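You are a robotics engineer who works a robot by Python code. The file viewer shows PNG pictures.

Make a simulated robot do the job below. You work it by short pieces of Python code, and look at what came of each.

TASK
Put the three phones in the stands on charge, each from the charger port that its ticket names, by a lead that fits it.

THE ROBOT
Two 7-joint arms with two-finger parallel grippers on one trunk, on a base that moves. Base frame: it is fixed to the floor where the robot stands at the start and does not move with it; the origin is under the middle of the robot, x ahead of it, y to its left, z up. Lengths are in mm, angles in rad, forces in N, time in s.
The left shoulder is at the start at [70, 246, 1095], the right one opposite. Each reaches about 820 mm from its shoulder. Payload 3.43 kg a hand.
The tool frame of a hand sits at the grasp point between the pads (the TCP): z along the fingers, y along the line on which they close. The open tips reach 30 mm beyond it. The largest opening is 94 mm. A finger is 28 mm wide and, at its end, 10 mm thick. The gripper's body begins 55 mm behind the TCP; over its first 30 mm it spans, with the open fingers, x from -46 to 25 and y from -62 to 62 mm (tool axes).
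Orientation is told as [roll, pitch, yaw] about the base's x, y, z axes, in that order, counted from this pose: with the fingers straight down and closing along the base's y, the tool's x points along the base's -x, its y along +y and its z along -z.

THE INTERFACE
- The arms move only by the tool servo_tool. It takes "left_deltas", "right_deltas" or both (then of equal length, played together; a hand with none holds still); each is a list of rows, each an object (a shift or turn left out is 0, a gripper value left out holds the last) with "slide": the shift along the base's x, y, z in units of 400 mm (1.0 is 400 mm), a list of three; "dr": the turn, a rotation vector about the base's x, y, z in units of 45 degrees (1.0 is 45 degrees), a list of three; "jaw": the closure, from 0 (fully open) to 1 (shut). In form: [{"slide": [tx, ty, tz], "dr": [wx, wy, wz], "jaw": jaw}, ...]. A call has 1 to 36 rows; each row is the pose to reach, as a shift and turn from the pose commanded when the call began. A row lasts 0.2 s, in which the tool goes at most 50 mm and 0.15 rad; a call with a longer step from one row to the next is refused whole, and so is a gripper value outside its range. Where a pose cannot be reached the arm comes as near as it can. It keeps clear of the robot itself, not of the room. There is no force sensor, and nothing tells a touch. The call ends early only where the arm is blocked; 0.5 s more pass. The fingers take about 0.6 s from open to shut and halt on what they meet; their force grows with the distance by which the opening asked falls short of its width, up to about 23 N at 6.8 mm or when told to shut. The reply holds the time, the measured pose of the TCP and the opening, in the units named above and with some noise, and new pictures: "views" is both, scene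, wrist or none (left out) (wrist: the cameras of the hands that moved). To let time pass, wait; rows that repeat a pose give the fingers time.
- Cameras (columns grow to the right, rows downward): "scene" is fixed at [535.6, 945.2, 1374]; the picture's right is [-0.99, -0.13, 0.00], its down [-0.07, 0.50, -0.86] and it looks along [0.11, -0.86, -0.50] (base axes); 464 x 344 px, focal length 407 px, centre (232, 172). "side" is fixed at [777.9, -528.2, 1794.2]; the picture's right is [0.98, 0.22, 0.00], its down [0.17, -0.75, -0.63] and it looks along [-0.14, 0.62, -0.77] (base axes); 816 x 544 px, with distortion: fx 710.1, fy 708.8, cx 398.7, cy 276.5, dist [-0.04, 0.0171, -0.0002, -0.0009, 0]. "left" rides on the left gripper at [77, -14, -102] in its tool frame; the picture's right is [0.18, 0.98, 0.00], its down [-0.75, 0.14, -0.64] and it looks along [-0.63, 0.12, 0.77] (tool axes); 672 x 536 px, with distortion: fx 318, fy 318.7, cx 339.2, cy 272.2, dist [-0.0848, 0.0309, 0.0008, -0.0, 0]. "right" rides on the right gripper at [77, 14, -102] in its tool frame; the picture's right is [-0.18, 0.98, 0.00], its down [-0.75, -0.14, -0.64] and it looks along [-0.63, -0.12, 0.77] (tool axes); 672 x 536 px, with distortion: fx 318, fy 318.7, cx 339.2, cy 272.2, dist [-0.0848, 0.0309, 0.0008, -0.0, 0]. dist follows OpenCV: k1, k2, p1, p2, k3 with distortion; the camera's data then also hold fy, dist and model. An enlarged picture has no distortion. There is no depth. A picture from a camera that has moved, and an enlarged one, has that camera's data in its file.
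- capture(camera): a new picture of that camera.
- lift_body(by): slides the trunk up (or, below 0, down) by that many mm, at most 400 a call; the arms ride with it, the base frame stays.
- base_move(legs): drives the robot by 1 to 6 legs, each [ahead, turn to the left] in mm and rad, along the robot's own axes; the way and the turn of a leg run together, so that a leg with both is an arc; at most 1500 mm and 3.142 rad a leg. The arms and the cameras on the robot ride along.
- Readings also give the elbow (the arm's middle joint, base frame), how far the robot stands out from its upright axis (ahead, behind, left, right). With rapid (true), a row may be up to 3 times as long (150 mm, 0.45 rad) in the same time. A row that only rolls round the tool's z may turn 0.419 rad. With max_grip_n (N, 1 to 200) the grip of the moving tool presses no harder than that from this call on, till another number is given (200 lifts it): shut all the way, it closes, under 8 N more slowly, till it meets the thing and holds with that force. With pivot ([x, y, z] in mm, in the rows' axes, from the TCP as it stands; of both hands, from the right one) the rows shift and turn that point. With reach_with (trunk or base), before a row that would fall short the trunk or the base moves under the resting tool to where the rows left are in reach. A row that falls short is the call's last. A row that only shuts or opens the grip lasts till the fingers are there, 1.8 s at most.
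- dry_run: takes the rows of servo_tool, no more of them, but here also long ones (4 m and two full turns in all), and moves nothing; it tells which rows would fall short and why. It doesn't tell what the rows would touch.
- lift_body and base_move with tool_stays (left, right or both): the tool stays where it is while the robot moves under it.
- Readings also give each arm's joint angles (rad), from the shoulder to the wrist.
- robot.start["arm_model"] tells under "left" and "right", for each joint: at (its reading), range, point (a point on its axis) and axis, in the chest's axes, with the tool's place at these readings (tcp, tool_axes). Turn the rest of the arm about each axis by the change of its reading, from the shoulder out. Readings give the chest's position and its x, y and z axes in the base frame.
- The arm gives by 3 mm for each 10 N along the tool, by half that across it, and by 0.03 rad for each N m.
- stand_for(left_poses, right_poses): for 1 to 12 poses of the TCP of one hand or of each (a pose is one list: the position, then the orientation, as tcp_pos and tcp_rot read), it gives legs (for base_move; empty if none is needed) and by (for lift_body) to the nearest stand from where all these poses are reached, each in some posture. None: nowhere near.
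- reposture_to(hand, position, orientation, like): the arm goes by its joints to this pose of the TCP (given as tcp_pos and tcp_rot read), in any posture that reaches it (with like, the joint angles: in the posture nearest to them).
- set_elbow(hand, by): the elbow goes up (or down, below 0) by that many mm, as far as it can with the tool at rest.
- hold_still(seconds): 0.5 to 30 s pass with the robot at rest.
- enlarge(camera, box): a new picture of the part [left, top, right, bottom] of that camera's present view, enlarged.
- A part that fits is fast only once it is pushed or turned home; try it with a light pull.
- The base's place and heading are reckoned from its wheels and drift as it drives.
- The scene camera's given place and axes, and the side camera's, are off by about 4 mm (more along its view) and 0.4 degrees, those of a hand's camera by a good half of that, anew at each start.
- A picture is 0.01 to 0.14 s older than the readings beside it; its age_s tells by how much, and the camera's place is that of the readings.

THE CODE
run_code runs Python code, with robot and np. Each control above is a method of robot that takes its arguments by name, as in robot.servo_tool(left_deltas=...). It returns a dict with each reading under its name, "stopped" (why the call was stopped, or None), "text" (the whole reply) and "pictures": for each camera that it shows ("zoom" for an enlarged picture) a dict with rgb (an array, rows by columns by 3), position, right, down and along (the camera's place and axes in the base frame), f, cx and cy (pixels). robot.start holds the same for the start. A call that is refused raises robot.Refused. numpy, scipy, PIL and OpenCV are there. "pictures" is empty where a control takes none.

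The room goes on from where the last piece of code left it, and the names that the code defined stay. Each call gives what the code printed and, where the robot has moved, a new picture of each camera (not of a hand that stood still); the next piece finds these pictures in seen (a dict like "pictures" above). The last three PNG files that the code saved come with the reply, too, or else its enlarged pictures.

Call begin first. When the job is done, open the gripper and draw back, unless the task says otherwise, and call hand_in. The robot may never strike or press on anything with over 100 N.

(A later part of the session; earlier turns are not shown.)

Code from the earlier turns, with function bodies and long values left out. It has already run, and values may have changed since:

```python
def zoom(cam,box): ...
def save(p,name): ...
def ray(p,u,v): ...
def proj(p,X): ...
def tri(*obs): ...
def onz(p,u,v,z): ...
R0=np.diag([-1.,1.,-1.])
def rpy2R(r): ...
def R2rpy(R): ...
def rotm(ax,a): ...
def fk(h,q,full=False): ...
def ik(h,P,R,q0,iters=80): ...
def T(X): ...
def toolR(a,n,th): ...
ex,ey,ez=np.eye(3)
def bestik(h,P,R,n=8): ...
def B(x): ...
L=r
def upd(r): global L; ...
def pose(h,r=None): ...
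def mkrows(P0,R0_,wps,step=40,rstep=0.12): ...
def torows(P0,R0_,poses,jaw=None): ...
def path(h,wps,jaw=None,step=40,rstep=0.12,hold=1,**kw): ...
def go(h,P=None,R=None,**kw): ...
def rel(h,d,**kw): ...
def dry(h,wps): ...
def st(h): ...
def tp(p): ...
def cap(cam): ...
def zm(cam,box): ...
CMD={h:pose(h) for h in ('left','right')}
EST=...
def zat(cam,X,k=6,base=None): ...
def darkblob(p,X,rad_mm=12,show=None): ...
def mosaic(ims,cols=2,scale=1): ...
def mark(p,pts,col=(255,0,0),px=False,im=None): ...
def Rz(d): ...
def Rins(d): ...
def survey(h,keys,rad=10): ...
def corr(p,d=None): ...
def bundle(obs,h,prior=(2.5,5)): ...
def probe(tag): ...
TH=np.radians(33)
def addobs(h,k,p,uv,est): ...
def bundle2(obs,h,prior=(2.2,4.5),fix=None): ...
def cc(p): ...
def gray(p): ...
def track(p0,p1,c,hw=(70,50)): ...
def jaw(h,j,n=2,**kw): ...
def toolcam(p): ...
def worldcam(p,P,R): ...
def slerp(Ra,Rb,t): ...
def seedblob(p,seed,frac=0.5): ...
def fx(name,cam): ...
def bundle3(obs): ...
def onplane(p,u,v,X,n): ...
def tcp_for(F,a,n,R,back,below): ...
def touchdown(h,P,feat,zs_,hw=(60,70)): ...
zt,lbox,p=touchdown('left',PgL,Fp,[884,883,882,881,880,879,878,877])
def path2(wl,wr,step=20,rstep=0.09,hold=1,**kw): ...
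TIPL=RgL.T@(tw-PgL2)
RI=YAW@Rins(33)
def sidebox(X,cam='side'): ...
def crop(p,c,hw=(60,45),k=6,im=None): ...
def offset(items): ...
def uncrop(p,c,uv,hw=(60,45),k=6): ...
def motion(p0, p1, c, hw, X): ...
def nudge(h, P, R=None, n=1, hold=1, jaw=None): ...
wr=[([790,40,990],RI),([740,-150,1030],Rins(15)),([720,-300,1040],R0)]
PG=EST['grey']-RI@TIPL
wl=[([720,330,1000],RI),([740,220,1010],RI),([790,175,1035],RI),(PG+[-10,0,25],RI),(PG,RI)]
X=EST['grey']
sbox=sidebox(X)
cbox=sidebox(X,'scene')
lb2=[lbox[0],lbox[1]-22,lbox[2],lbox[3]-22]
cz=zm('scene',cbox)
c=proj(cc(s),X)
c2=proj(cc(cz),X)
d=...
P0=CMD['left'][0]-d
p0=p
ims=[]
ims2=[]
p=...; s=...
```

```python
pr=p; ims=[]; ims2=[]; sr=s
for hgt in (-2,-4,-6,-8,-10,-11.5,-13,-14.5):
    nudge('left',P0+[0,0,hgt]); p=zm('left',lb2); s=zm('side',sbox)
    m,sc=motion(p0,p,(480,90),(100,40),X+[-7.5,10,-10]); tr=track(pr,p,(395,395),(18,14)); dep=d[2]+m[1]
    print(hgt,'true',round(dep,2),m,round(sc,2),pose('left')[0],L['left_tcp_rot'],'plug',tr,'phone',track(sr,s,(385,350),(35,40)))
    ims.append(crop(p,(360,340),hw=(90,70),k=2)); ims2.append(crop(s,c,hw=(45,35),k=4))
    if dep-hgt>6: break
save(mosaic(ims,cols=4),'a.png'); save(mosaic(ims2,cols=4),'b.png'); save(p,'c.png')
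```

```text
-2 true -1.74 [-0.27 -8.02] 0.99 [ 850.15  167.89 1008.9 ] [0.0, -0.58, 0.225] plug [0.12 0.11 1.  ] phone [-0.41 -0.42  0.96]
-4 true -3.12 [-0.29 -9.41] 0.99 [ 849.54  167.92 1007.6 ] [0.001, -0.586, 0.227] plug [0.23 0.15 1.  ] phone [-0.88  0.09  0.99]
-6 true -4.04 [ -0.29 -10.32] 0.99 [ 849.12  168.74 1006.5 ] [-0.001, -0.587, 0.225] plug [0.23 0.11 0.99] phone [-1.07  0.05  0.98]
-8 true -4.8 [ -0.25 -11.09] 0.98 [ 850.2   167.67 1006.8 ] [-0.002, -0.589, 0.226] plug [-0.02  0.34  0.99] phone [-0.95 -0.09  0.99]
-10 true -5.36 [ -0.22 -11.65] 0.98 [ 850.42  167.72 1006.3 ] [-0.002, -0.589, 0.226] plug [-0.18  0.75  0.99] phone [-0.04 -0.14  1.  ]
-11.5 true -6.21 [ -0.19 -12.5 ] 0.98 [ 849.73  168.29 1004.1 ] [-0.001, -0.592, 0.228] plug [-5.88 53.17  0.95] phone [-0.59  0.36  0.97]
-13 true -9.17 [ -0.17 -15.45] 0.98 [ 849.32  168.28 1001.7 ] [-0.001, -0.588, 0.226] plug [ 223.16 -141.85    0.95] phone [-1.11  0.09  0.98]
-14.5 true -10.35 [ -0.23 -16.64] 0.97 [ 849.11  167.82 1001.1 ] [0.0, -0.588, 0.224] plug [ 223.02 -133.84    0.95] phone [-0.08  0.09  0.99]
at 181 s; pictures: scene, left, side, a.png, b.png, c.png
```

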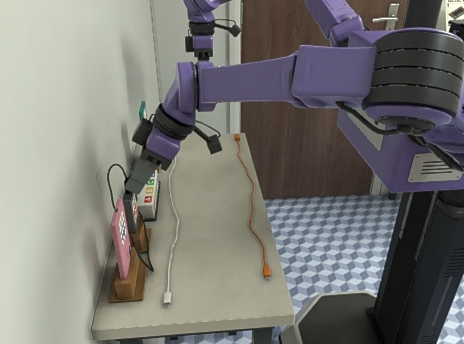

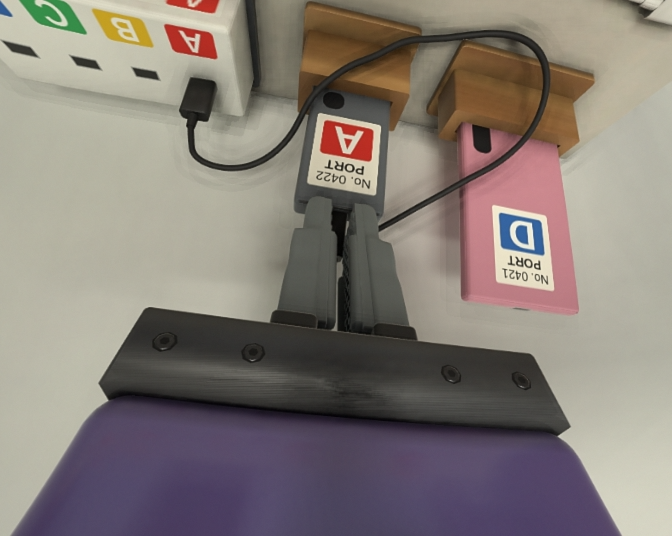

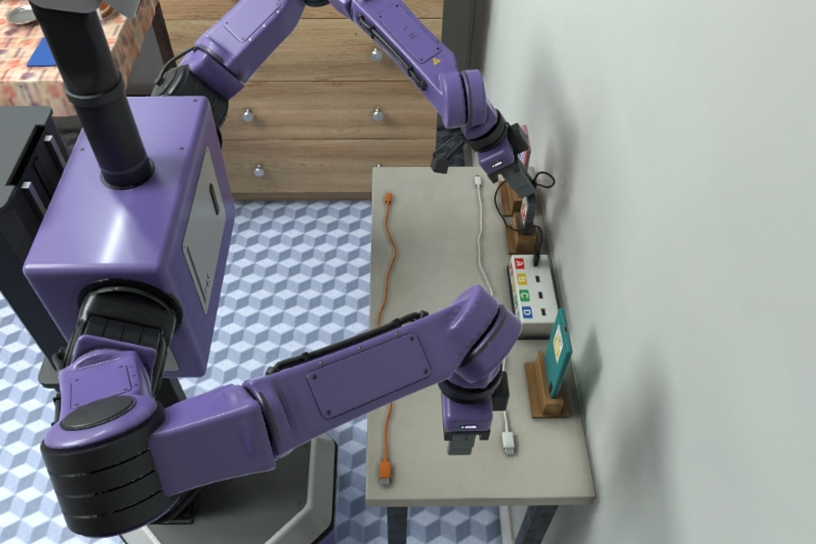

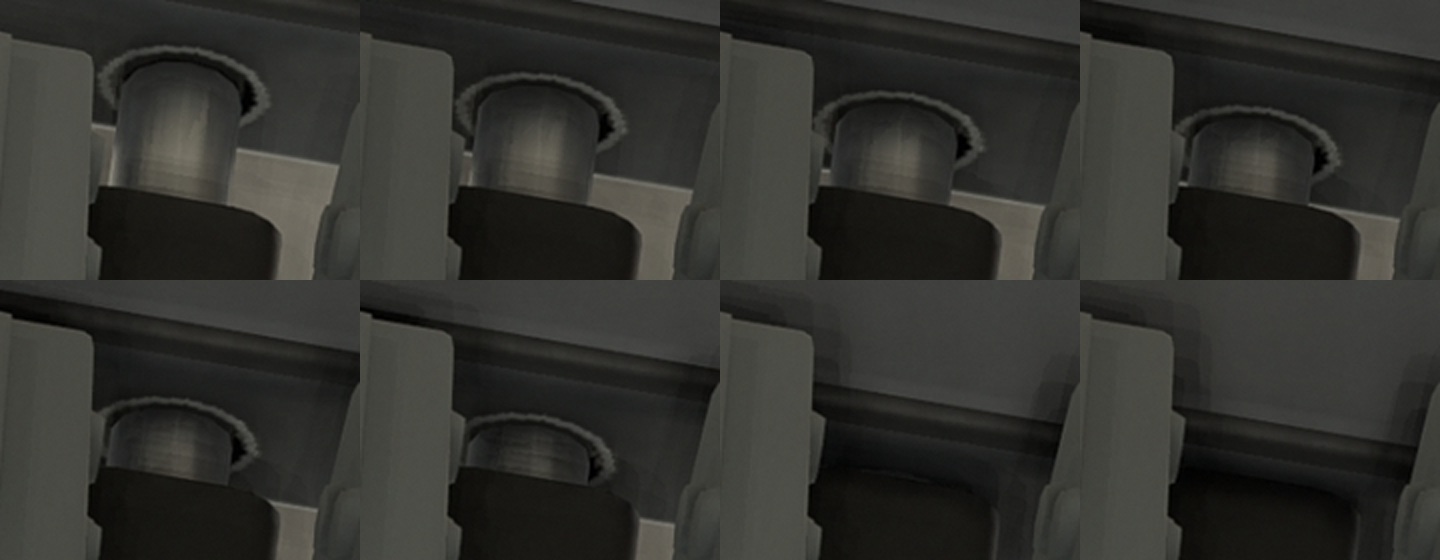

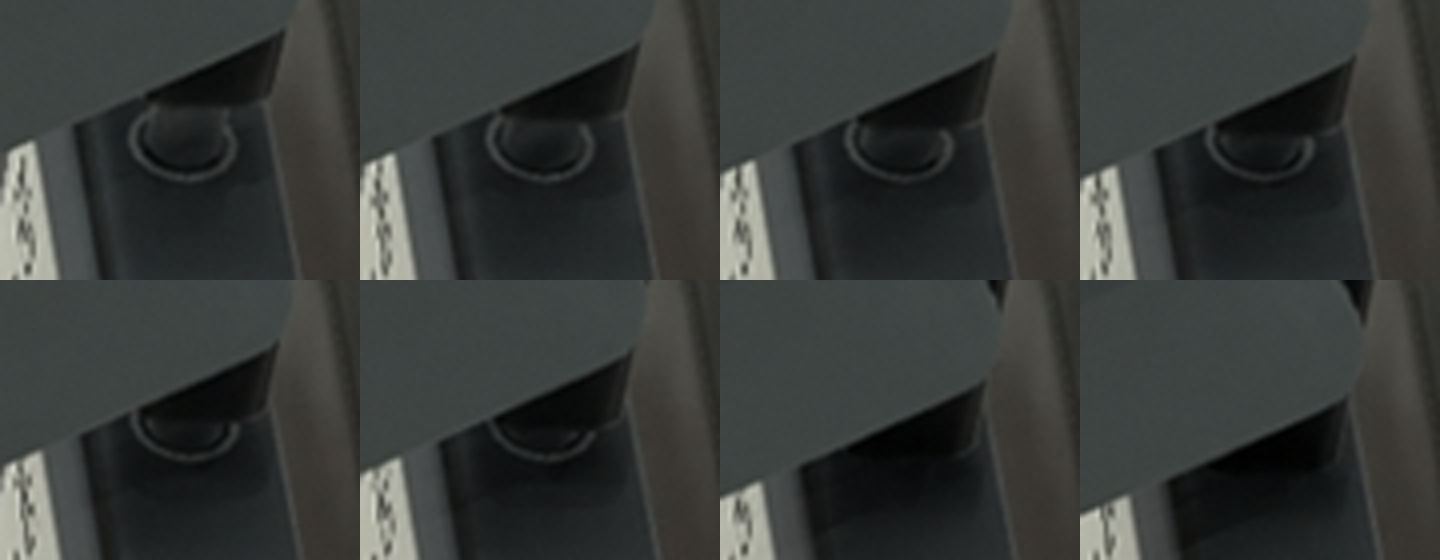

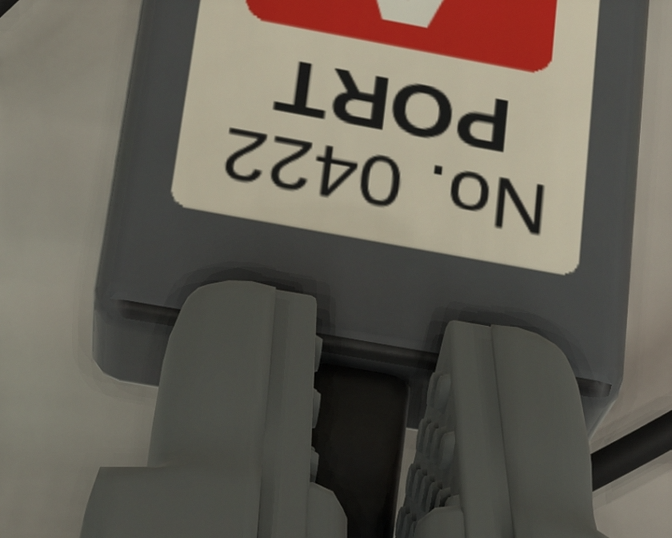

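```python
for hgt in (-16,-13,-11,-9.5,-8.5):
    nudge('left',P0+[0,0,hgt]); p=zm('left',lb2); s=zm('side',sbox)
    m,sc=motion(p0,p,(480,90),(100,40),X+[-7.5,10,-10]); dep=d[2]+m[1]
    print(hgt,'true',round(dep,2),m,round(sc,2),pose('left')[0],L['left_tcp_rot'],'phone',track(sr,s,(370,400),(22,35)))
save(p,'a.png'); save(s,'b.png')
```

```text
-16 true -10.38 [ -0.29 -16.67] 0.97 [ 848.67  167.72 1001.  ] [0.001, -0.591, 0.225] phone [-0.29 -0.58  0.97]
-13 true -10.4 [ -0.31 -16.68] 0.97 [ 848.55  167.64 1001.  ] [0.001, -0.591, 0.225] phone [-0.94 -0.17  0.99]
-11 true -10.4 [ -0.3  -16.69] 0.97 [ 848.67  167.72 1001.1 ] [0.0, -0.584, 0.226] phone [-1.28 -0.38  0.97]
-9.5 true -10.39 [ -0.28 -16.67] 0.98 [ 848.79  167.79 1001.3 ] [0.0, -0.58, 0.225] phone [-1.38 -0.66  0.96]
-8.5 true -10.38 [ -0.27 -16.66] 0.98 [ 848.89  167.77 1001.4 ] [0.0, -0.577, 0.225] phone [-1.17 -0.39  0.98]
at 184 s; pictures: scene, side, a.png, b.png
```

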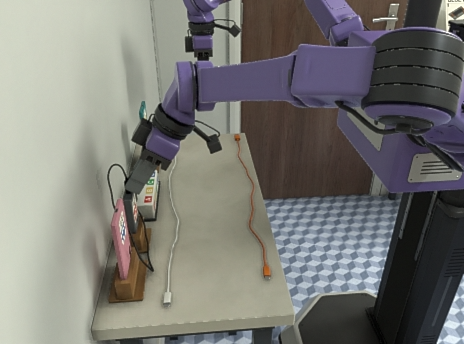

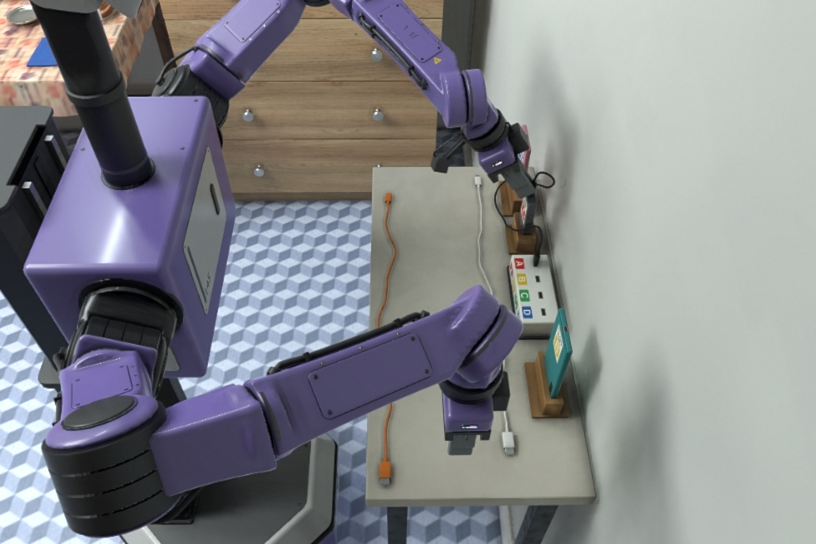

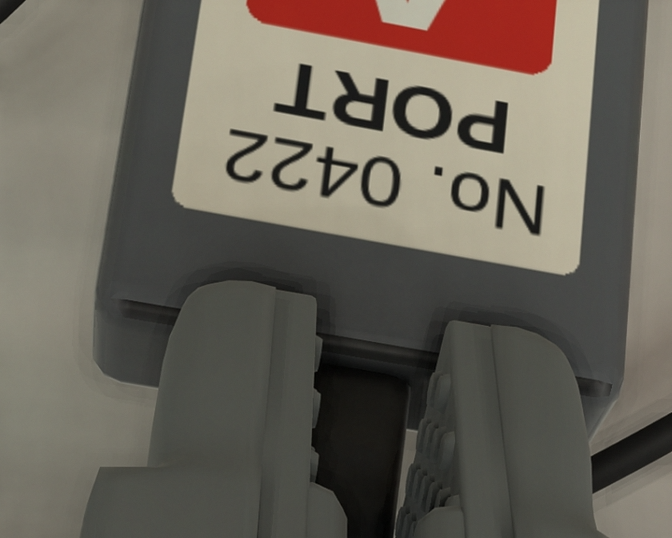

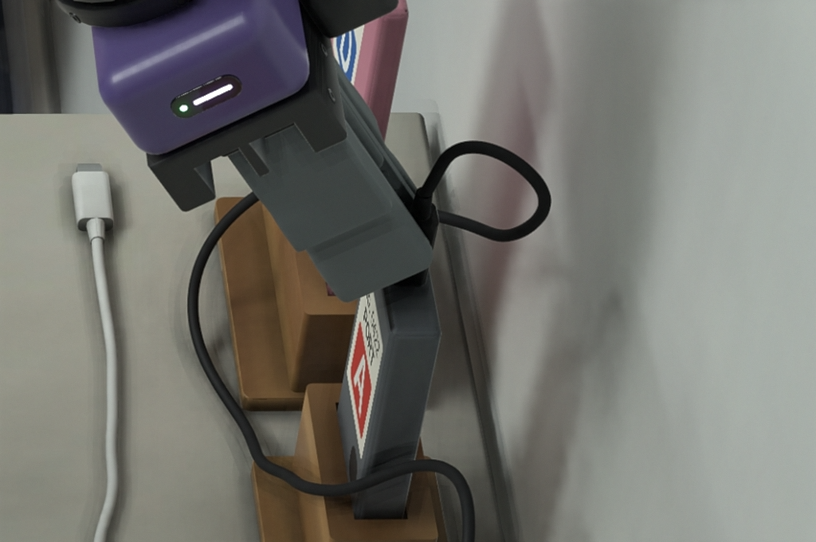

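```python
for hgt in (-7,-9.5):
    nudge('left',P0+[0,0,hgt]); p=zm('left',lb2); s=zm('side',sbox)
    m,sc=motion(p0,p,(480,90),(100,40),X+[-7.5,10,-10]); dep=d[2]+m[1]
    print(hgt,'true',round(dep,2),m,round(sc,2),pose('left')[0],L['left_tcp_rot'],'phone',track(sr,s,(370,400),(22,35)))
jaw('left',0.74,4); print(L['left_finger_gap'])
P=CMD['left'][0]
path('left',[(P-15*RI[:,2],RI),(P-40*RI[:,2]+[-20,0,0],RI)],step=8)
upd(robot.hold_still(seconds=0.5))
save(zat('left',X+[0,0,10],k=5),'a.png'); s=zm('side',sbox); save(mark(cc(s),[X]),'b.png')
```

```text
-7 true -10.39 [ -0.29 -16.68] 0.98 [ 849.16  167.6  1001.4 ] [0.0, -0.572, 0.227] phone [-1.11 -0.99  0.99]
-9.5 true -10.4 [ -0.3  -16.69] 0.98 [ 849.47  167.63 1001.2 ] [0.0, -0.575, 0.225] phone [-0.2  -1.05  0.98]
23.8
at 188 s; pictures: scene, left, side, a.png, b.png
```

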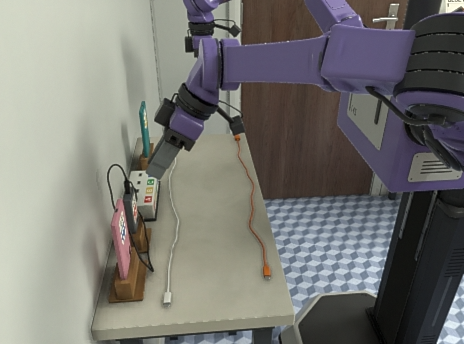

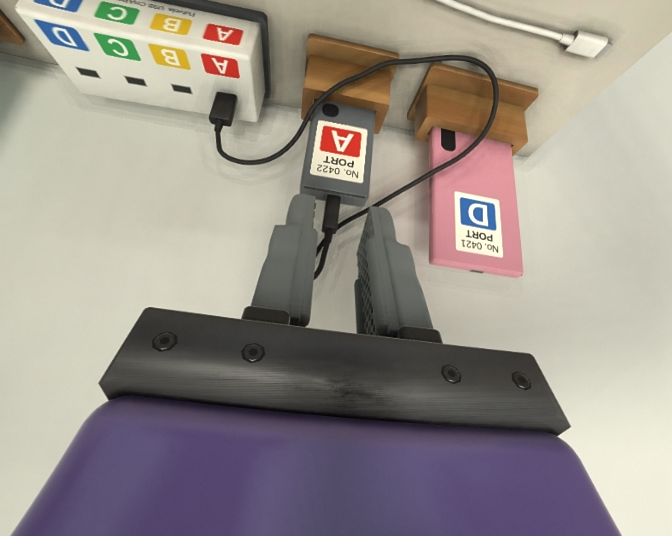

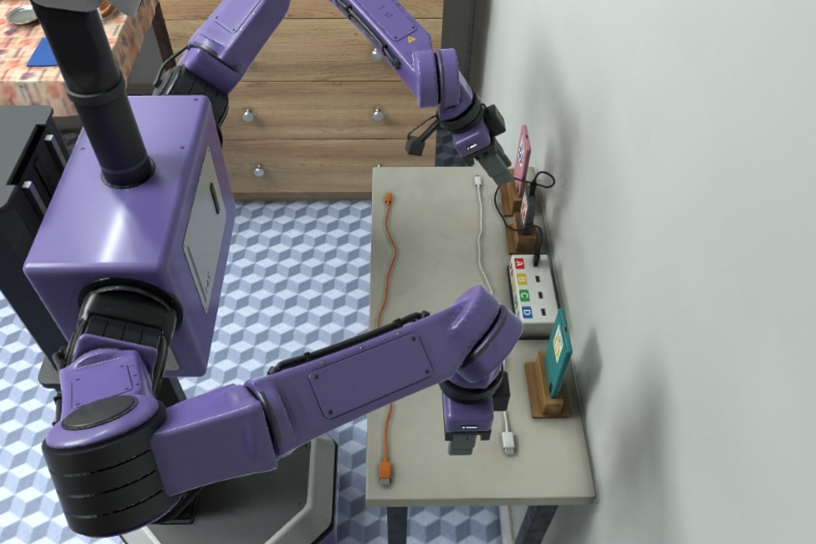

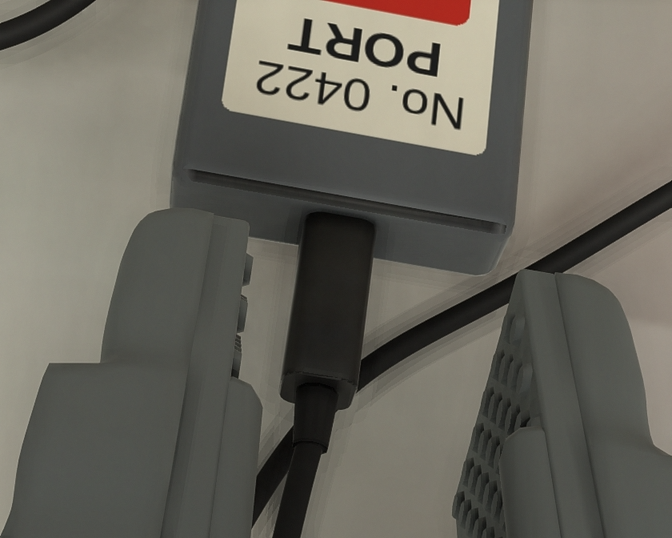

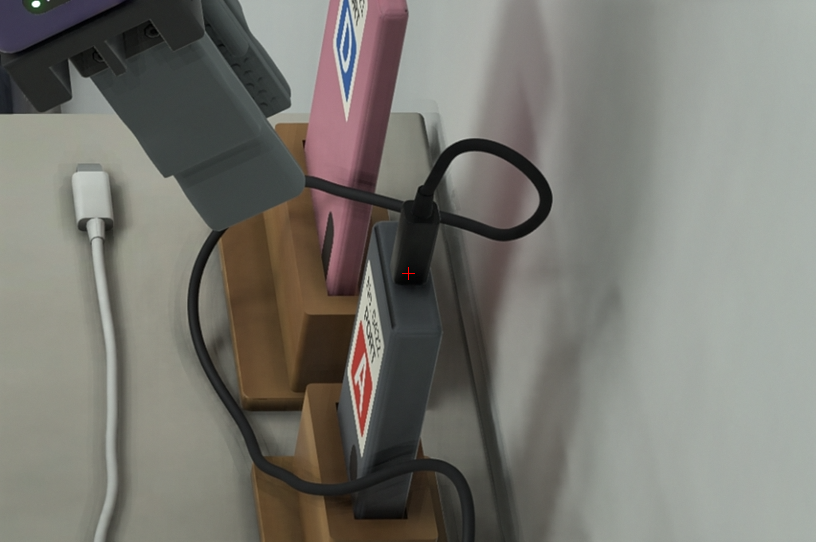

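```python
s1=cc(fx('s1','side')); s2=cc(fx('s2','side'))
wL=onz(s1,647,184,856.5); wR=onz(s2,703,192,858); print(wL,wR)
print('orange',onz(s1,114,283,856.5),onz(s2,78,345,858))
RvL=toolR(ey,ez,np.pi/2); RvR=toolR(-ey,ez,np.pi/2)
wl=[([770,190,1060],RI),([750,300,1040],slerp(RI,RvL,.6)),([790,wL[1],980],RvL),([wL[0],wL[1]+2,925],RvL)]
wr=[([720,-300,1040],R0),([740,-260,1020],slerp(R0,RvR,.6)),([790,wR[1],980],RvR),([wR[0],wR[1],925],RvR)]
print(dry('left',wl)); print(dry('right',wr))
jaw('left',0.68,1); jaw('right',0.66,1)
path2(wl,wr,step=25,rstep=0.11); st('left'); st('right'); upd(robot.hold_still(seconds=0.5))
pl=zat('left',wL); pr_=zat('right',wR)
save(mosaic([mark(cc(pl),[wL]),mark(cc(pr_),[wR])]),'a.png')
```

```text
[807.98 320.27 856.5 ] [ 806.17 -226.83  858.  ]
orange [636.13 276.64 856.5 ] [ 629.07 -270.62  858.  ]
every row is in reach
every row is in reach
left P [807.23 321.36 925.8 ] err [-0.76 -0.91  0.8 ] rerr(deg) [-0.   -0.06 -0.01] gap 29.7 q [ 2.03  0.9   0.99  1.52 -0.78 -1.66 -0.56] chest [ 247.79   -0.11 1093.8 ]
right P [ 807.66 -227.13  925.  ] err [ 1.5  -0.31  0.  ] rerr(deg) [-0.11  0.29 -0.1 ] gap 32.0 q [ 2.05  0.69  0.96  1.54 -0.72 -1.57 -0.42] chest [ 247.79   -0.11 1093.8 ]
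at 195 s; pictures: scene, right, left, side, a.png
```

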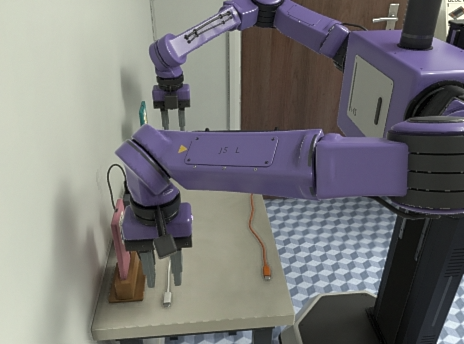

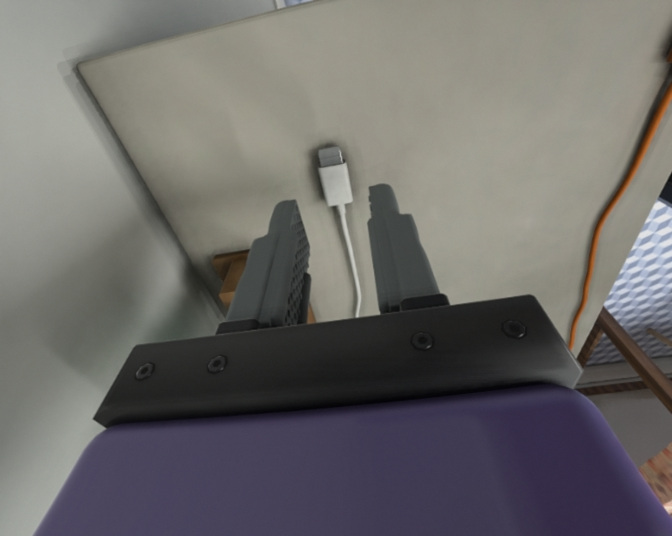

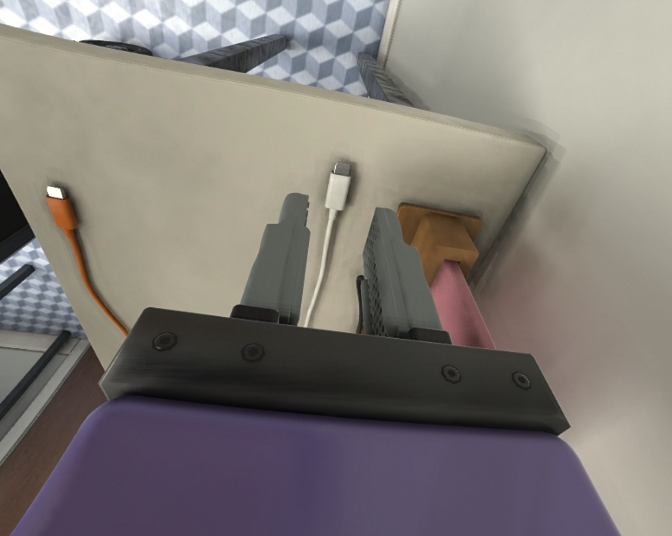

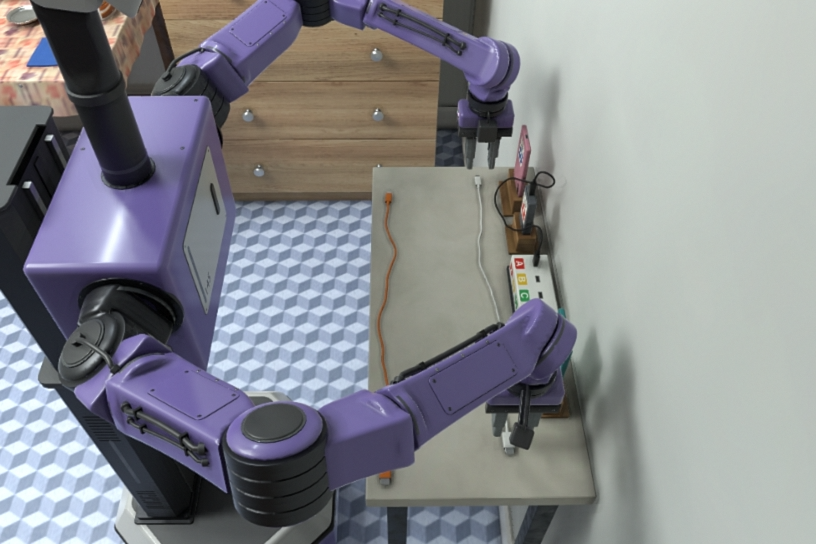

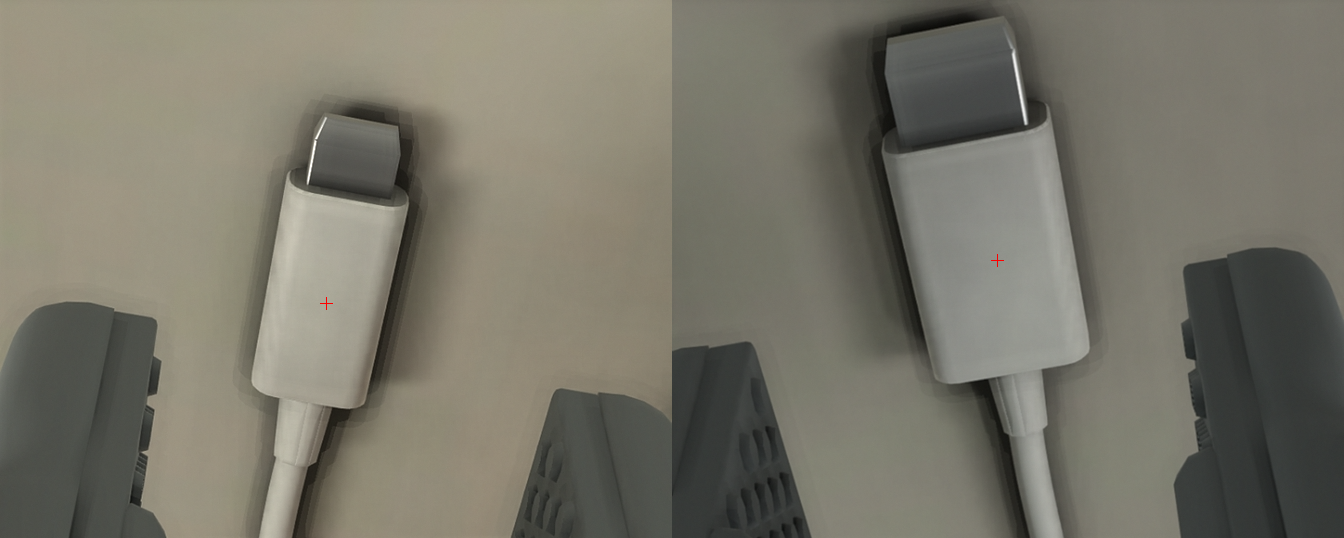

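```python
l=cc(pl)
print('tip',onz(l,325,115,854.2),onz(l,397,126,854.2),'shoulder',onz(l,314,139,854.8),onz(l,400,154,854.8),'root',onz(l,308,184,854.8),onz(l,393,198,854.8))
print('front',onz(l,287,178,855.5),onz(l,408,201,855.5),onz(l,345,201,856.8),'rear',onz(l,252,385,855.5),onz(l,365,402,855.5),onz(l,308,403,856.8))
path2([([wL[0]+0.3,wL[1]+1,881.3],RvL)],[([wR[0]-0.5,wR[1],881.3],RvR)],step=10); st('left'); st('right')
upd(robot.servo_tool(left_deltas=[{'jaw':1.0}]*4,right_deltas=[{'jaw':1.0}]*4)); print(L['left_finger_gap'],L['right_finger_gap'])
path2([([wL[0],wL[1]+1,890],RvL),([742,wL[1]-2,890],RvL),([742,wL[1]-2,881.6],RvL)],[([wR[0],wR[1],890],RvR),([742,wR[1]+2,890],RvR),([742,wR[1]+2,882.5],RvR)],step=10)
jaw('left',0.68,4); rel('left',[0,0,45],step=15)
pl=zat('left',[742,318,856]); save(pl,'a.png')
```

```text
tip [804.67 337.88 854.2 ] [811.53 338.1  854.2 ] shoulder [804.02 335.67 854.8 ] [812.3  335.75 854.8 ] root [804.23 331.25 854.8 ] [812.52 331.39 854.8 ]
front [802.12 331.75 855.5 ] [813.92 331.64 855.5 ] [807.87 331.07 856.8 ] rear [802.24 309.48 855.5 ] [814.03 309.7  855.5 ] [808.15 309.21 856.8 ]
left P [808.78 321.41 882.2 ] err [0.49 0.14 0.9 ] rerr(deg) [-0.11 -0.06 -0.01] gap 29.7 q [ 1.96  0.89  0.97  1.52 -0.85 -1.54 -0.6 ] chest [ 248.1    -0.08 1093.8 ]
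right P [ 806.89 -227.37  880.3 ] err [ 1.23 -0.54 -1.  ] rerr(deg) [-0.11  0.29 -0.1 ] gap 31.8 q [ 1.98  0.68  0.93  1.54 -0.8  -1.46 -0.45] chest [ 248.1    -0.08 1093.8 ]
10.7 14.9
at 203 s; pictures: scene, right, left, side, a.png
```

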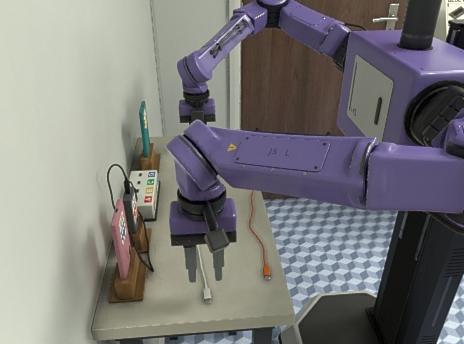

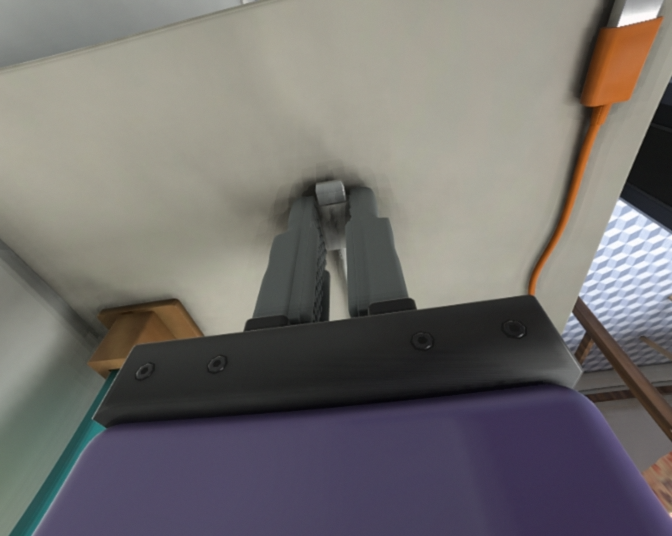

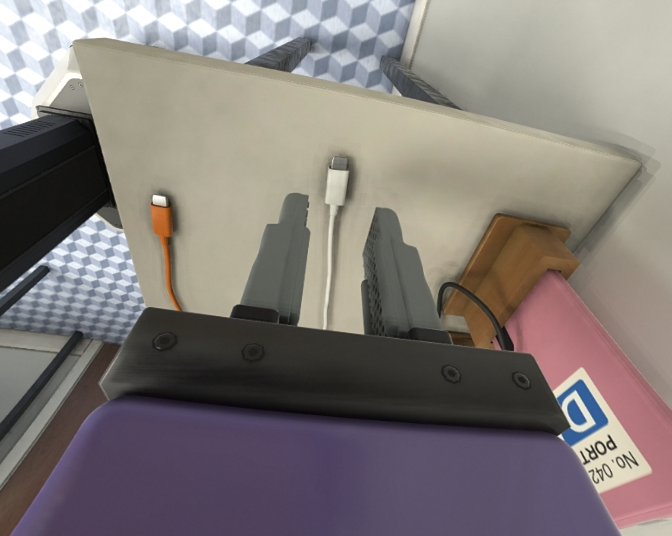

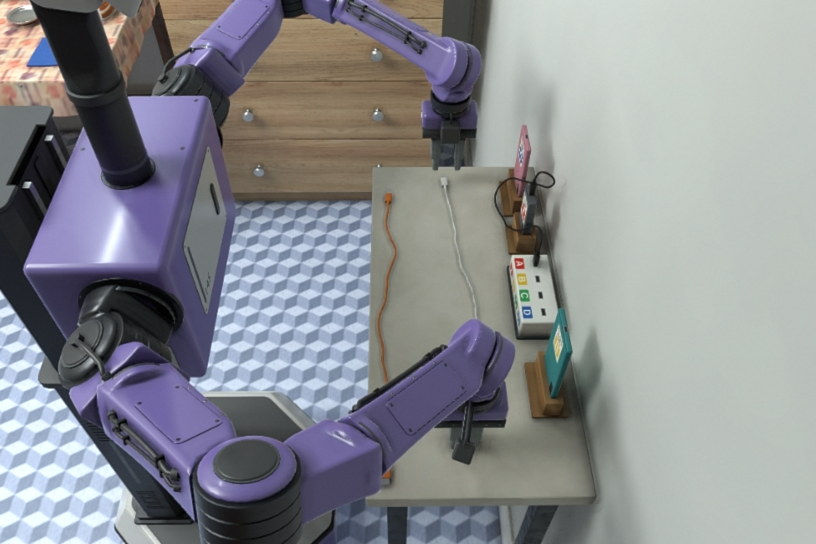

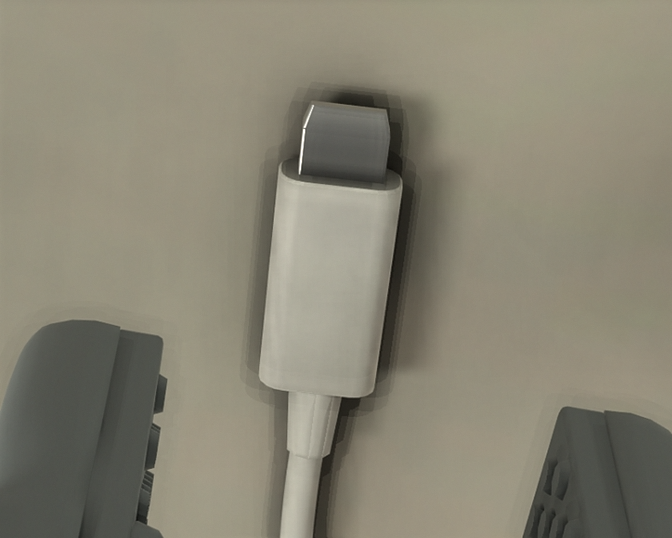

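```python
l=cc(pl); f1=(onz(l,299,174,854.8)+onz(l,386,182,854.8))/2; r1=(onz(l,259,376,855.5)+onz(l,374,388,855.5))/2; t1=(onz(l,313,102,854.2)+onz(l,385,110,854.2))/2
aL=t1-r1; aL[2]=0; aL/=np.linalg.norm(aL); print(f1,r1,t1,np.degrees(np.arctan2(-aL[0],aL[1])))
Fp=np.array([f1[0],f1[1],853.3]); RgL=toolR(aL,ez,TH); PgL=tcp_for(Fp,aL,ez,RgL,16.5,2.8); print(PgL)
wps=[(PgL+[0,10,60],slerp(RvL,RgL,.5)),(PgL+[0,0,20],RgL)]
print(dry('left',wps+[(PgL,RgL)])); path('left',wps,step=20); st('left'); upd(robot.hold_still(seconds=0.5))
pl=zat('left',Fp-5*aL); save(mark(cc(pl),[f1,r1,t1]),'a.png')
```

```text
[742.29 330.15 854.8 ] [743.6  308.86 855.5 ] [741.65 336.82 854.2 ] 3.9864249336665214
[744.66 296.2  878.58]
every row is in reach
left P [745.79 295.48 898.9 ] err [ 1.13 -0.72  0.32] rerr(deg) [-0.17  0.05 -0.01] gap 29.9 q [ 2.09  0.32  0.61  1.68 -0.78 -2.12  0.28] chest [ 248.55    0.95 1096.2 ]
at 206 s; pictures: scene, left, side, a.png
```

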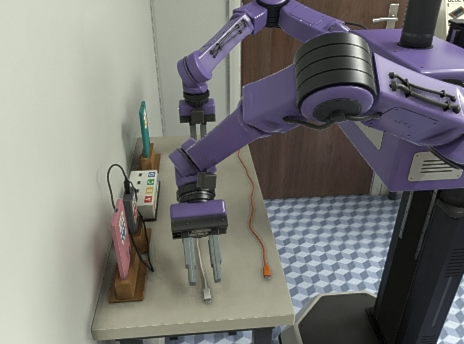

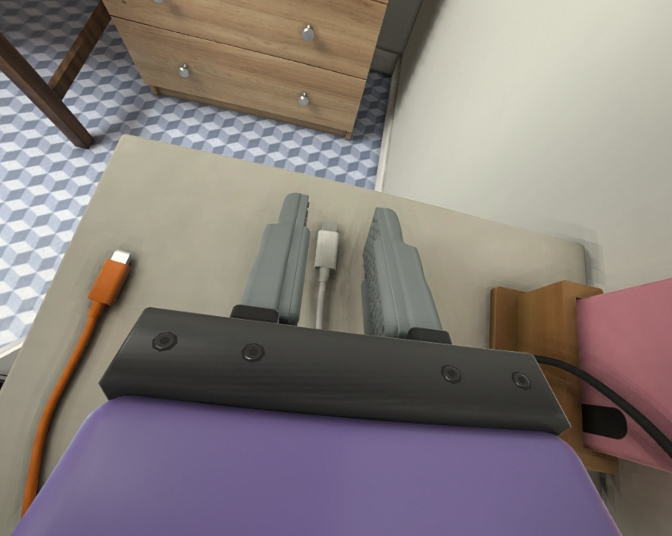

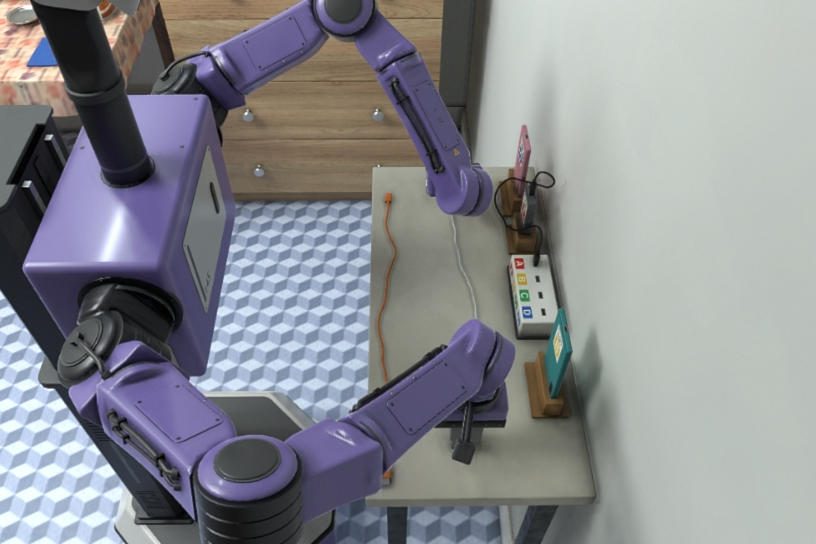

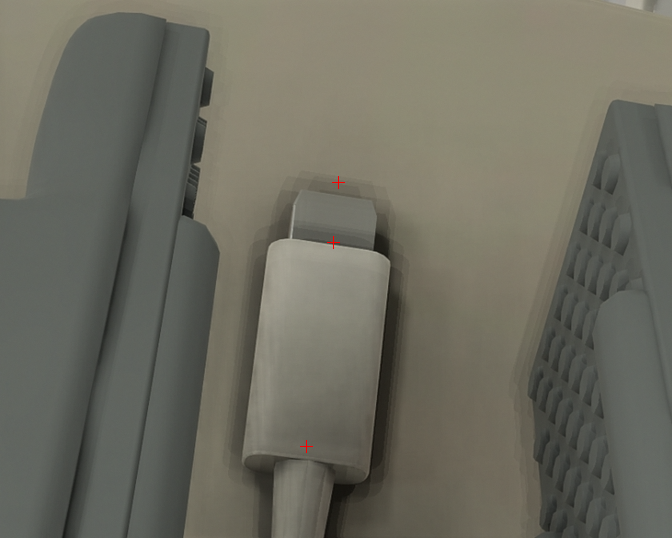

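```python
PgL=PgL-1.3*aL
def touchdown(h,P,feat,zs_,hw=(60,70)):
    go(h,[P[0],P[1],zs_[0]],step=10)
    b=cap(h); b['L']=L; c=proj(cc(b),feat); box=[c[0]-56,c[1]-45,c[0]+56,c[1]+45]
    p0=zm(h,box); prev=np.zeros(3)
    for z in zs_[1:]:
        nudge(h,[P[0],P[1],z]); p=zm(h,box); t=track(p0,p,(336,280),hw); d=t-prev; prev=t; print(z,t,d[:2],pose(h)[0],L[h+'_tcp_rot'])
    return box,p
lbox,p=touchdown('left',PgL,Fp-1.3*aL,[883,882,881,880,879,878,877,876.3])
save(p,'a.png')
```

```text
882 [ 0.79 -0.52  0.99] [ 0.79 -0.52] [746.51 295.93 882.3 ] [-0.002, 0.994, -1.277]
881 [ 8.45 -7.43  0.98] [ 7.65 -6.91] [746.27 295.36 880.7 ] [-0.002, 0.994, -1.277]
880 [ 16.65 -12.01   0.98] [ 8.2  -4.58] [743.76 295.13 880.1 ] [-0.002, 0.994, -1.277]
879 [ 12.44 -13.19   0.98] [-4.21 -1.19] [744.15 295.04 880.4 ] [-0.002, 0.994, -1.277]
878 [ 12.7  -18.94   0.98] [ 0.26 -5.75] [745.1  294.71 878.1 ] [-0.002, 0.994, -1.277]
877 [ 14.96 -32.94   0.98] [  2.26 -14.  ] [745.11 293.89 877.8 ] [-0.001, 0.995, -1.276]
876.3 [ 15.37 -33.43   0.97] [ 0.41 -0.49] [745.11 293.89 877.8 ] [0.001, 0.995, -1.274]
at 210 s; pictures: scene, left, side, a.png
```

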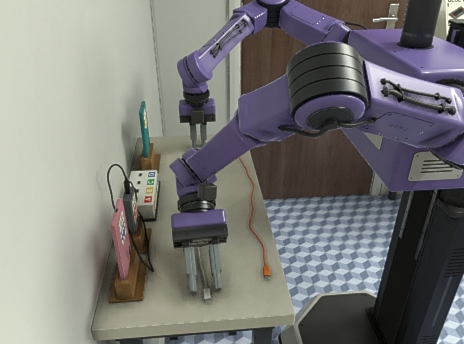

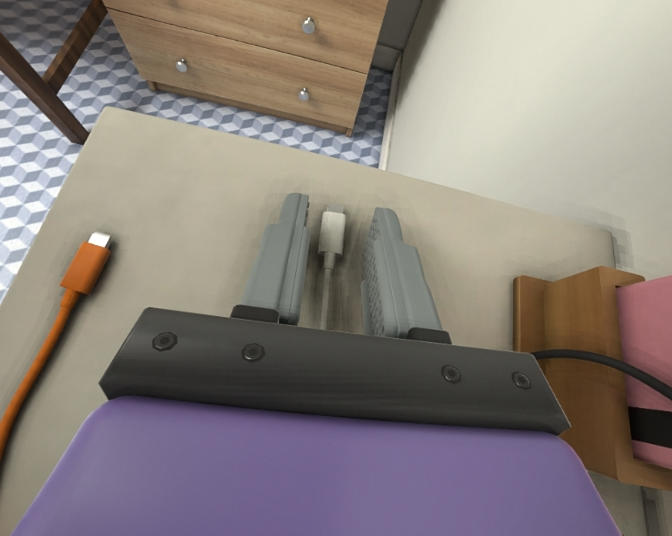

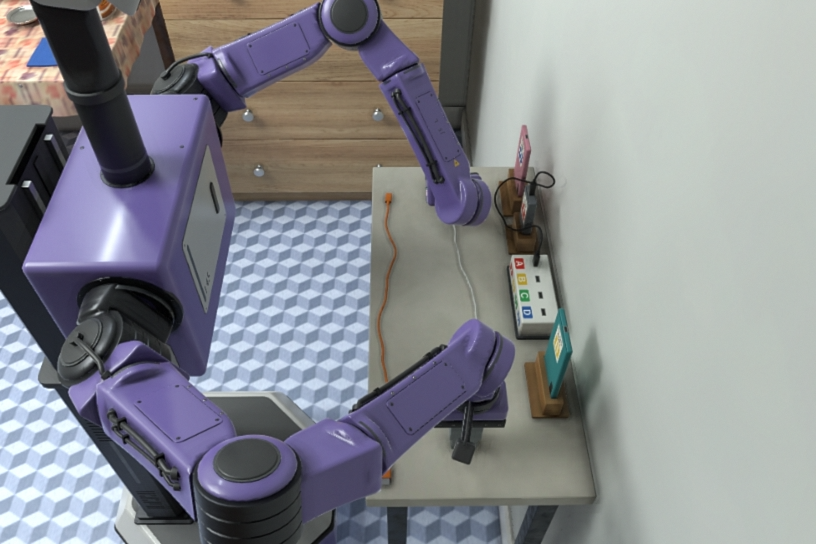

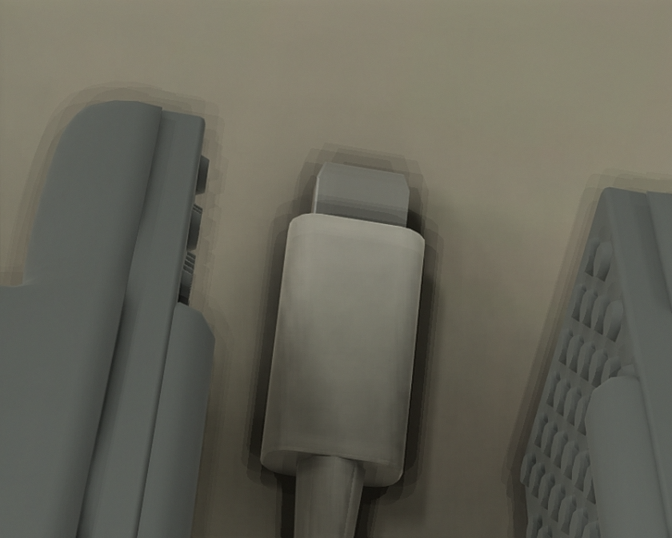

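```python
nudge('left',[PgL[0],PgL[1],878.3]); st('left')
pb=zm('left',lbox); print(track(p,pb,(336,280),(60,70)))
jaw('left',0.82,3); print(L['left_finger_gap'])
jaw('left',1.0,4); st('left')
pg2=zm('left',lbox); pg2['L']=L
save(mosaic([pb,pg2]),'a.png'); save(zm('scene',sidebox(Fp,'scene')),'c.png')
```

```text
left P [745.11 293.89 877.8 ] err [ 0.36 -1.02 -0.5 ] rerr(deg) [0.12 0.04 0.  ] gap 30.2 q [ 2.04  0.3   0.6   1.66 -0.81 -2.09  0.29] chest [ 248.5     0.75 1096.2 ]
[-0.02  0.02  1.  ]
17.0
left P [745.5 293.8 878.3] err [ 0.75 -1.11  0.  ] rerr(deg) [-0.05 -0.   -0.22] gap 11.1 q [ 2.05  0.3   0.6   1.66 -0.81 -2.09  0.29] chest [ 248.72    0.8  1096.2 ]
at 213 s; pictures: scene, left, side, a.png, c.png
```

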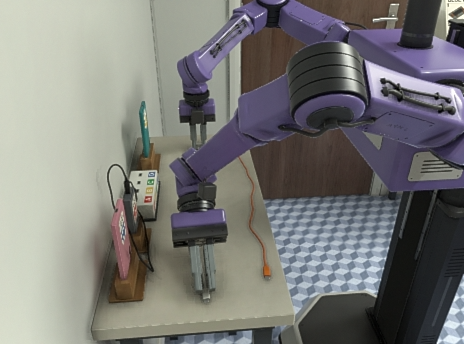

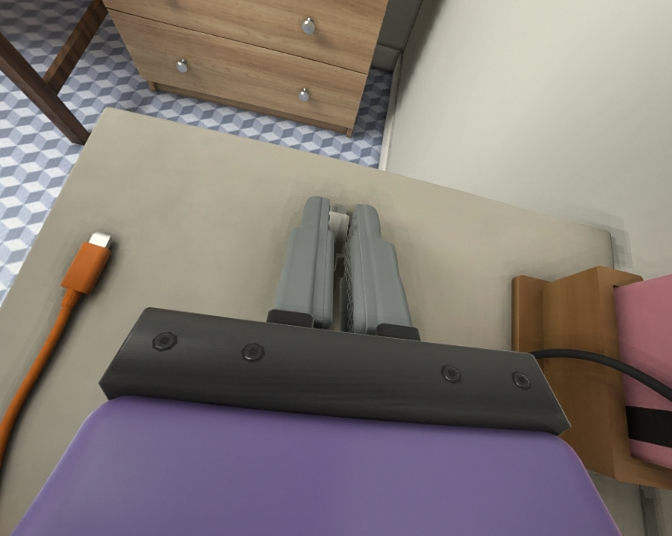

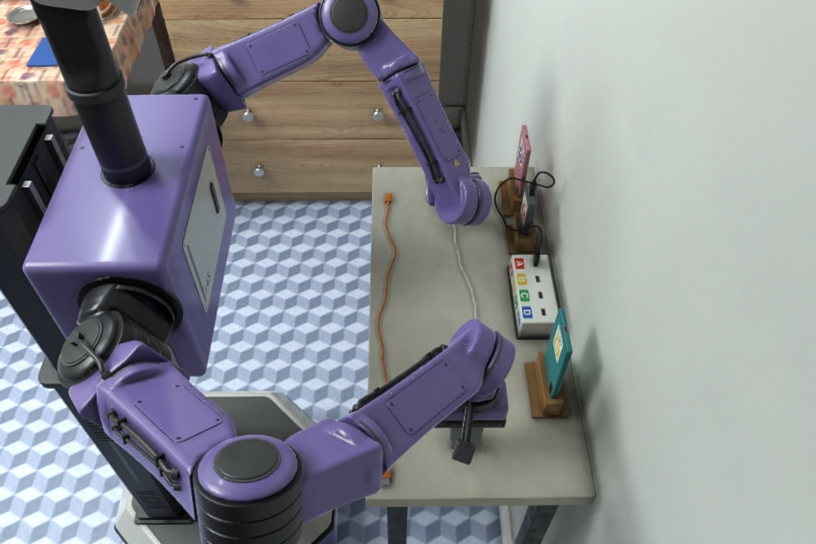

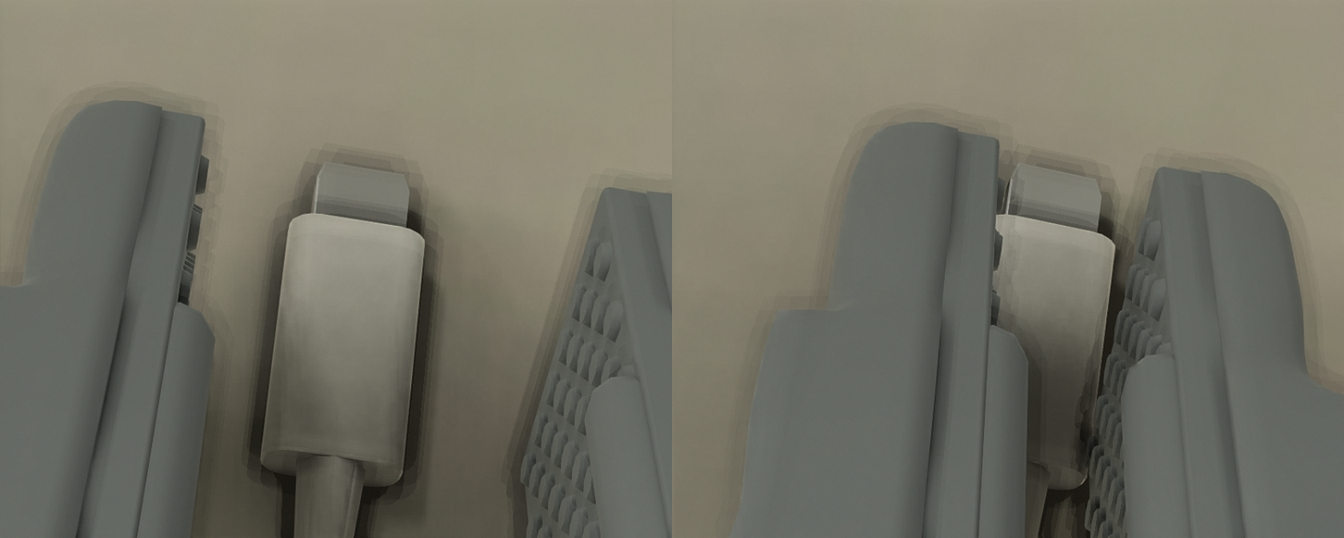

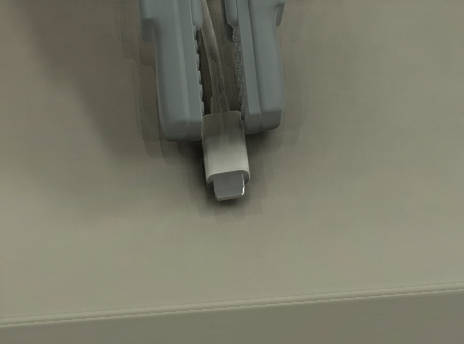

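```python
PgL2=np.array([745.2,294.2,878.2]); w=worldcam(pg2,PgL2,RgL)
c1,c2=onz(w,1021-672,166,854.2),onz(w,1096-672,180,854.2); TIPL=RgL.T@((c1+c2)/2-[0,0,0.9]-PgL2); print(c1,c2,np.linalg.norm(c1-c2),TIPL)
lref=pg2; Rl0=RgL
PP=EST['pink']-RI@TIPL; print(PP)
wl=[([745,290,925],Rl0),([755,280,1010],slerp(Rl0,RI,.5)),([780,275,1065],RI),([810,PP[1],1075],RI)]
wr=[([742,-205,895],RvR),([742,-140,900],RvR),([742,-90,900],RvR),([745,-70,900],RvR)]
print(dry('left',wl+[(PP+[0,0,15],RI),(PP-[0,0,15],RI)])); print(dry('right',wr))
path2(wl,wr); st('left'); st('right')
q=zm('left',lbox); save(mosaic([lref,q]),'a.png')
```

```text
[740.17 335.45 854.2 ] [746.96 335.8  854.2 ] 6.7975073881430506 [ 1.69  1.25 48.32]
[ 851.16  273.37 1043.27]
every row is in reach
every row is in reach
left P [ 810.02  272.77 1075.3 ] err [ 0.02 -0.6   0.3 ] rerr(deg) [-0.14 -0.06 -0.03] gap 11.1 q [ 2.62  0.93  0.72  1.9  -1.08 -1.24  1.15] chest [ 249.58    0.09 1094.4 ]
right P [746.19 -70.9  899.8 ] err [ 1.19 -0.9  -0.2 ] rerr(deg) [-0.11  0.29 -0.1 ] gap 14.9 q [ 2.02  0.4   1.02  1.68 -0.76 -1.42 -0.09] chest [ 249.58    0.09 1094.4 ]
at 220 s; pictures: scene, right, left, side, a.png
```

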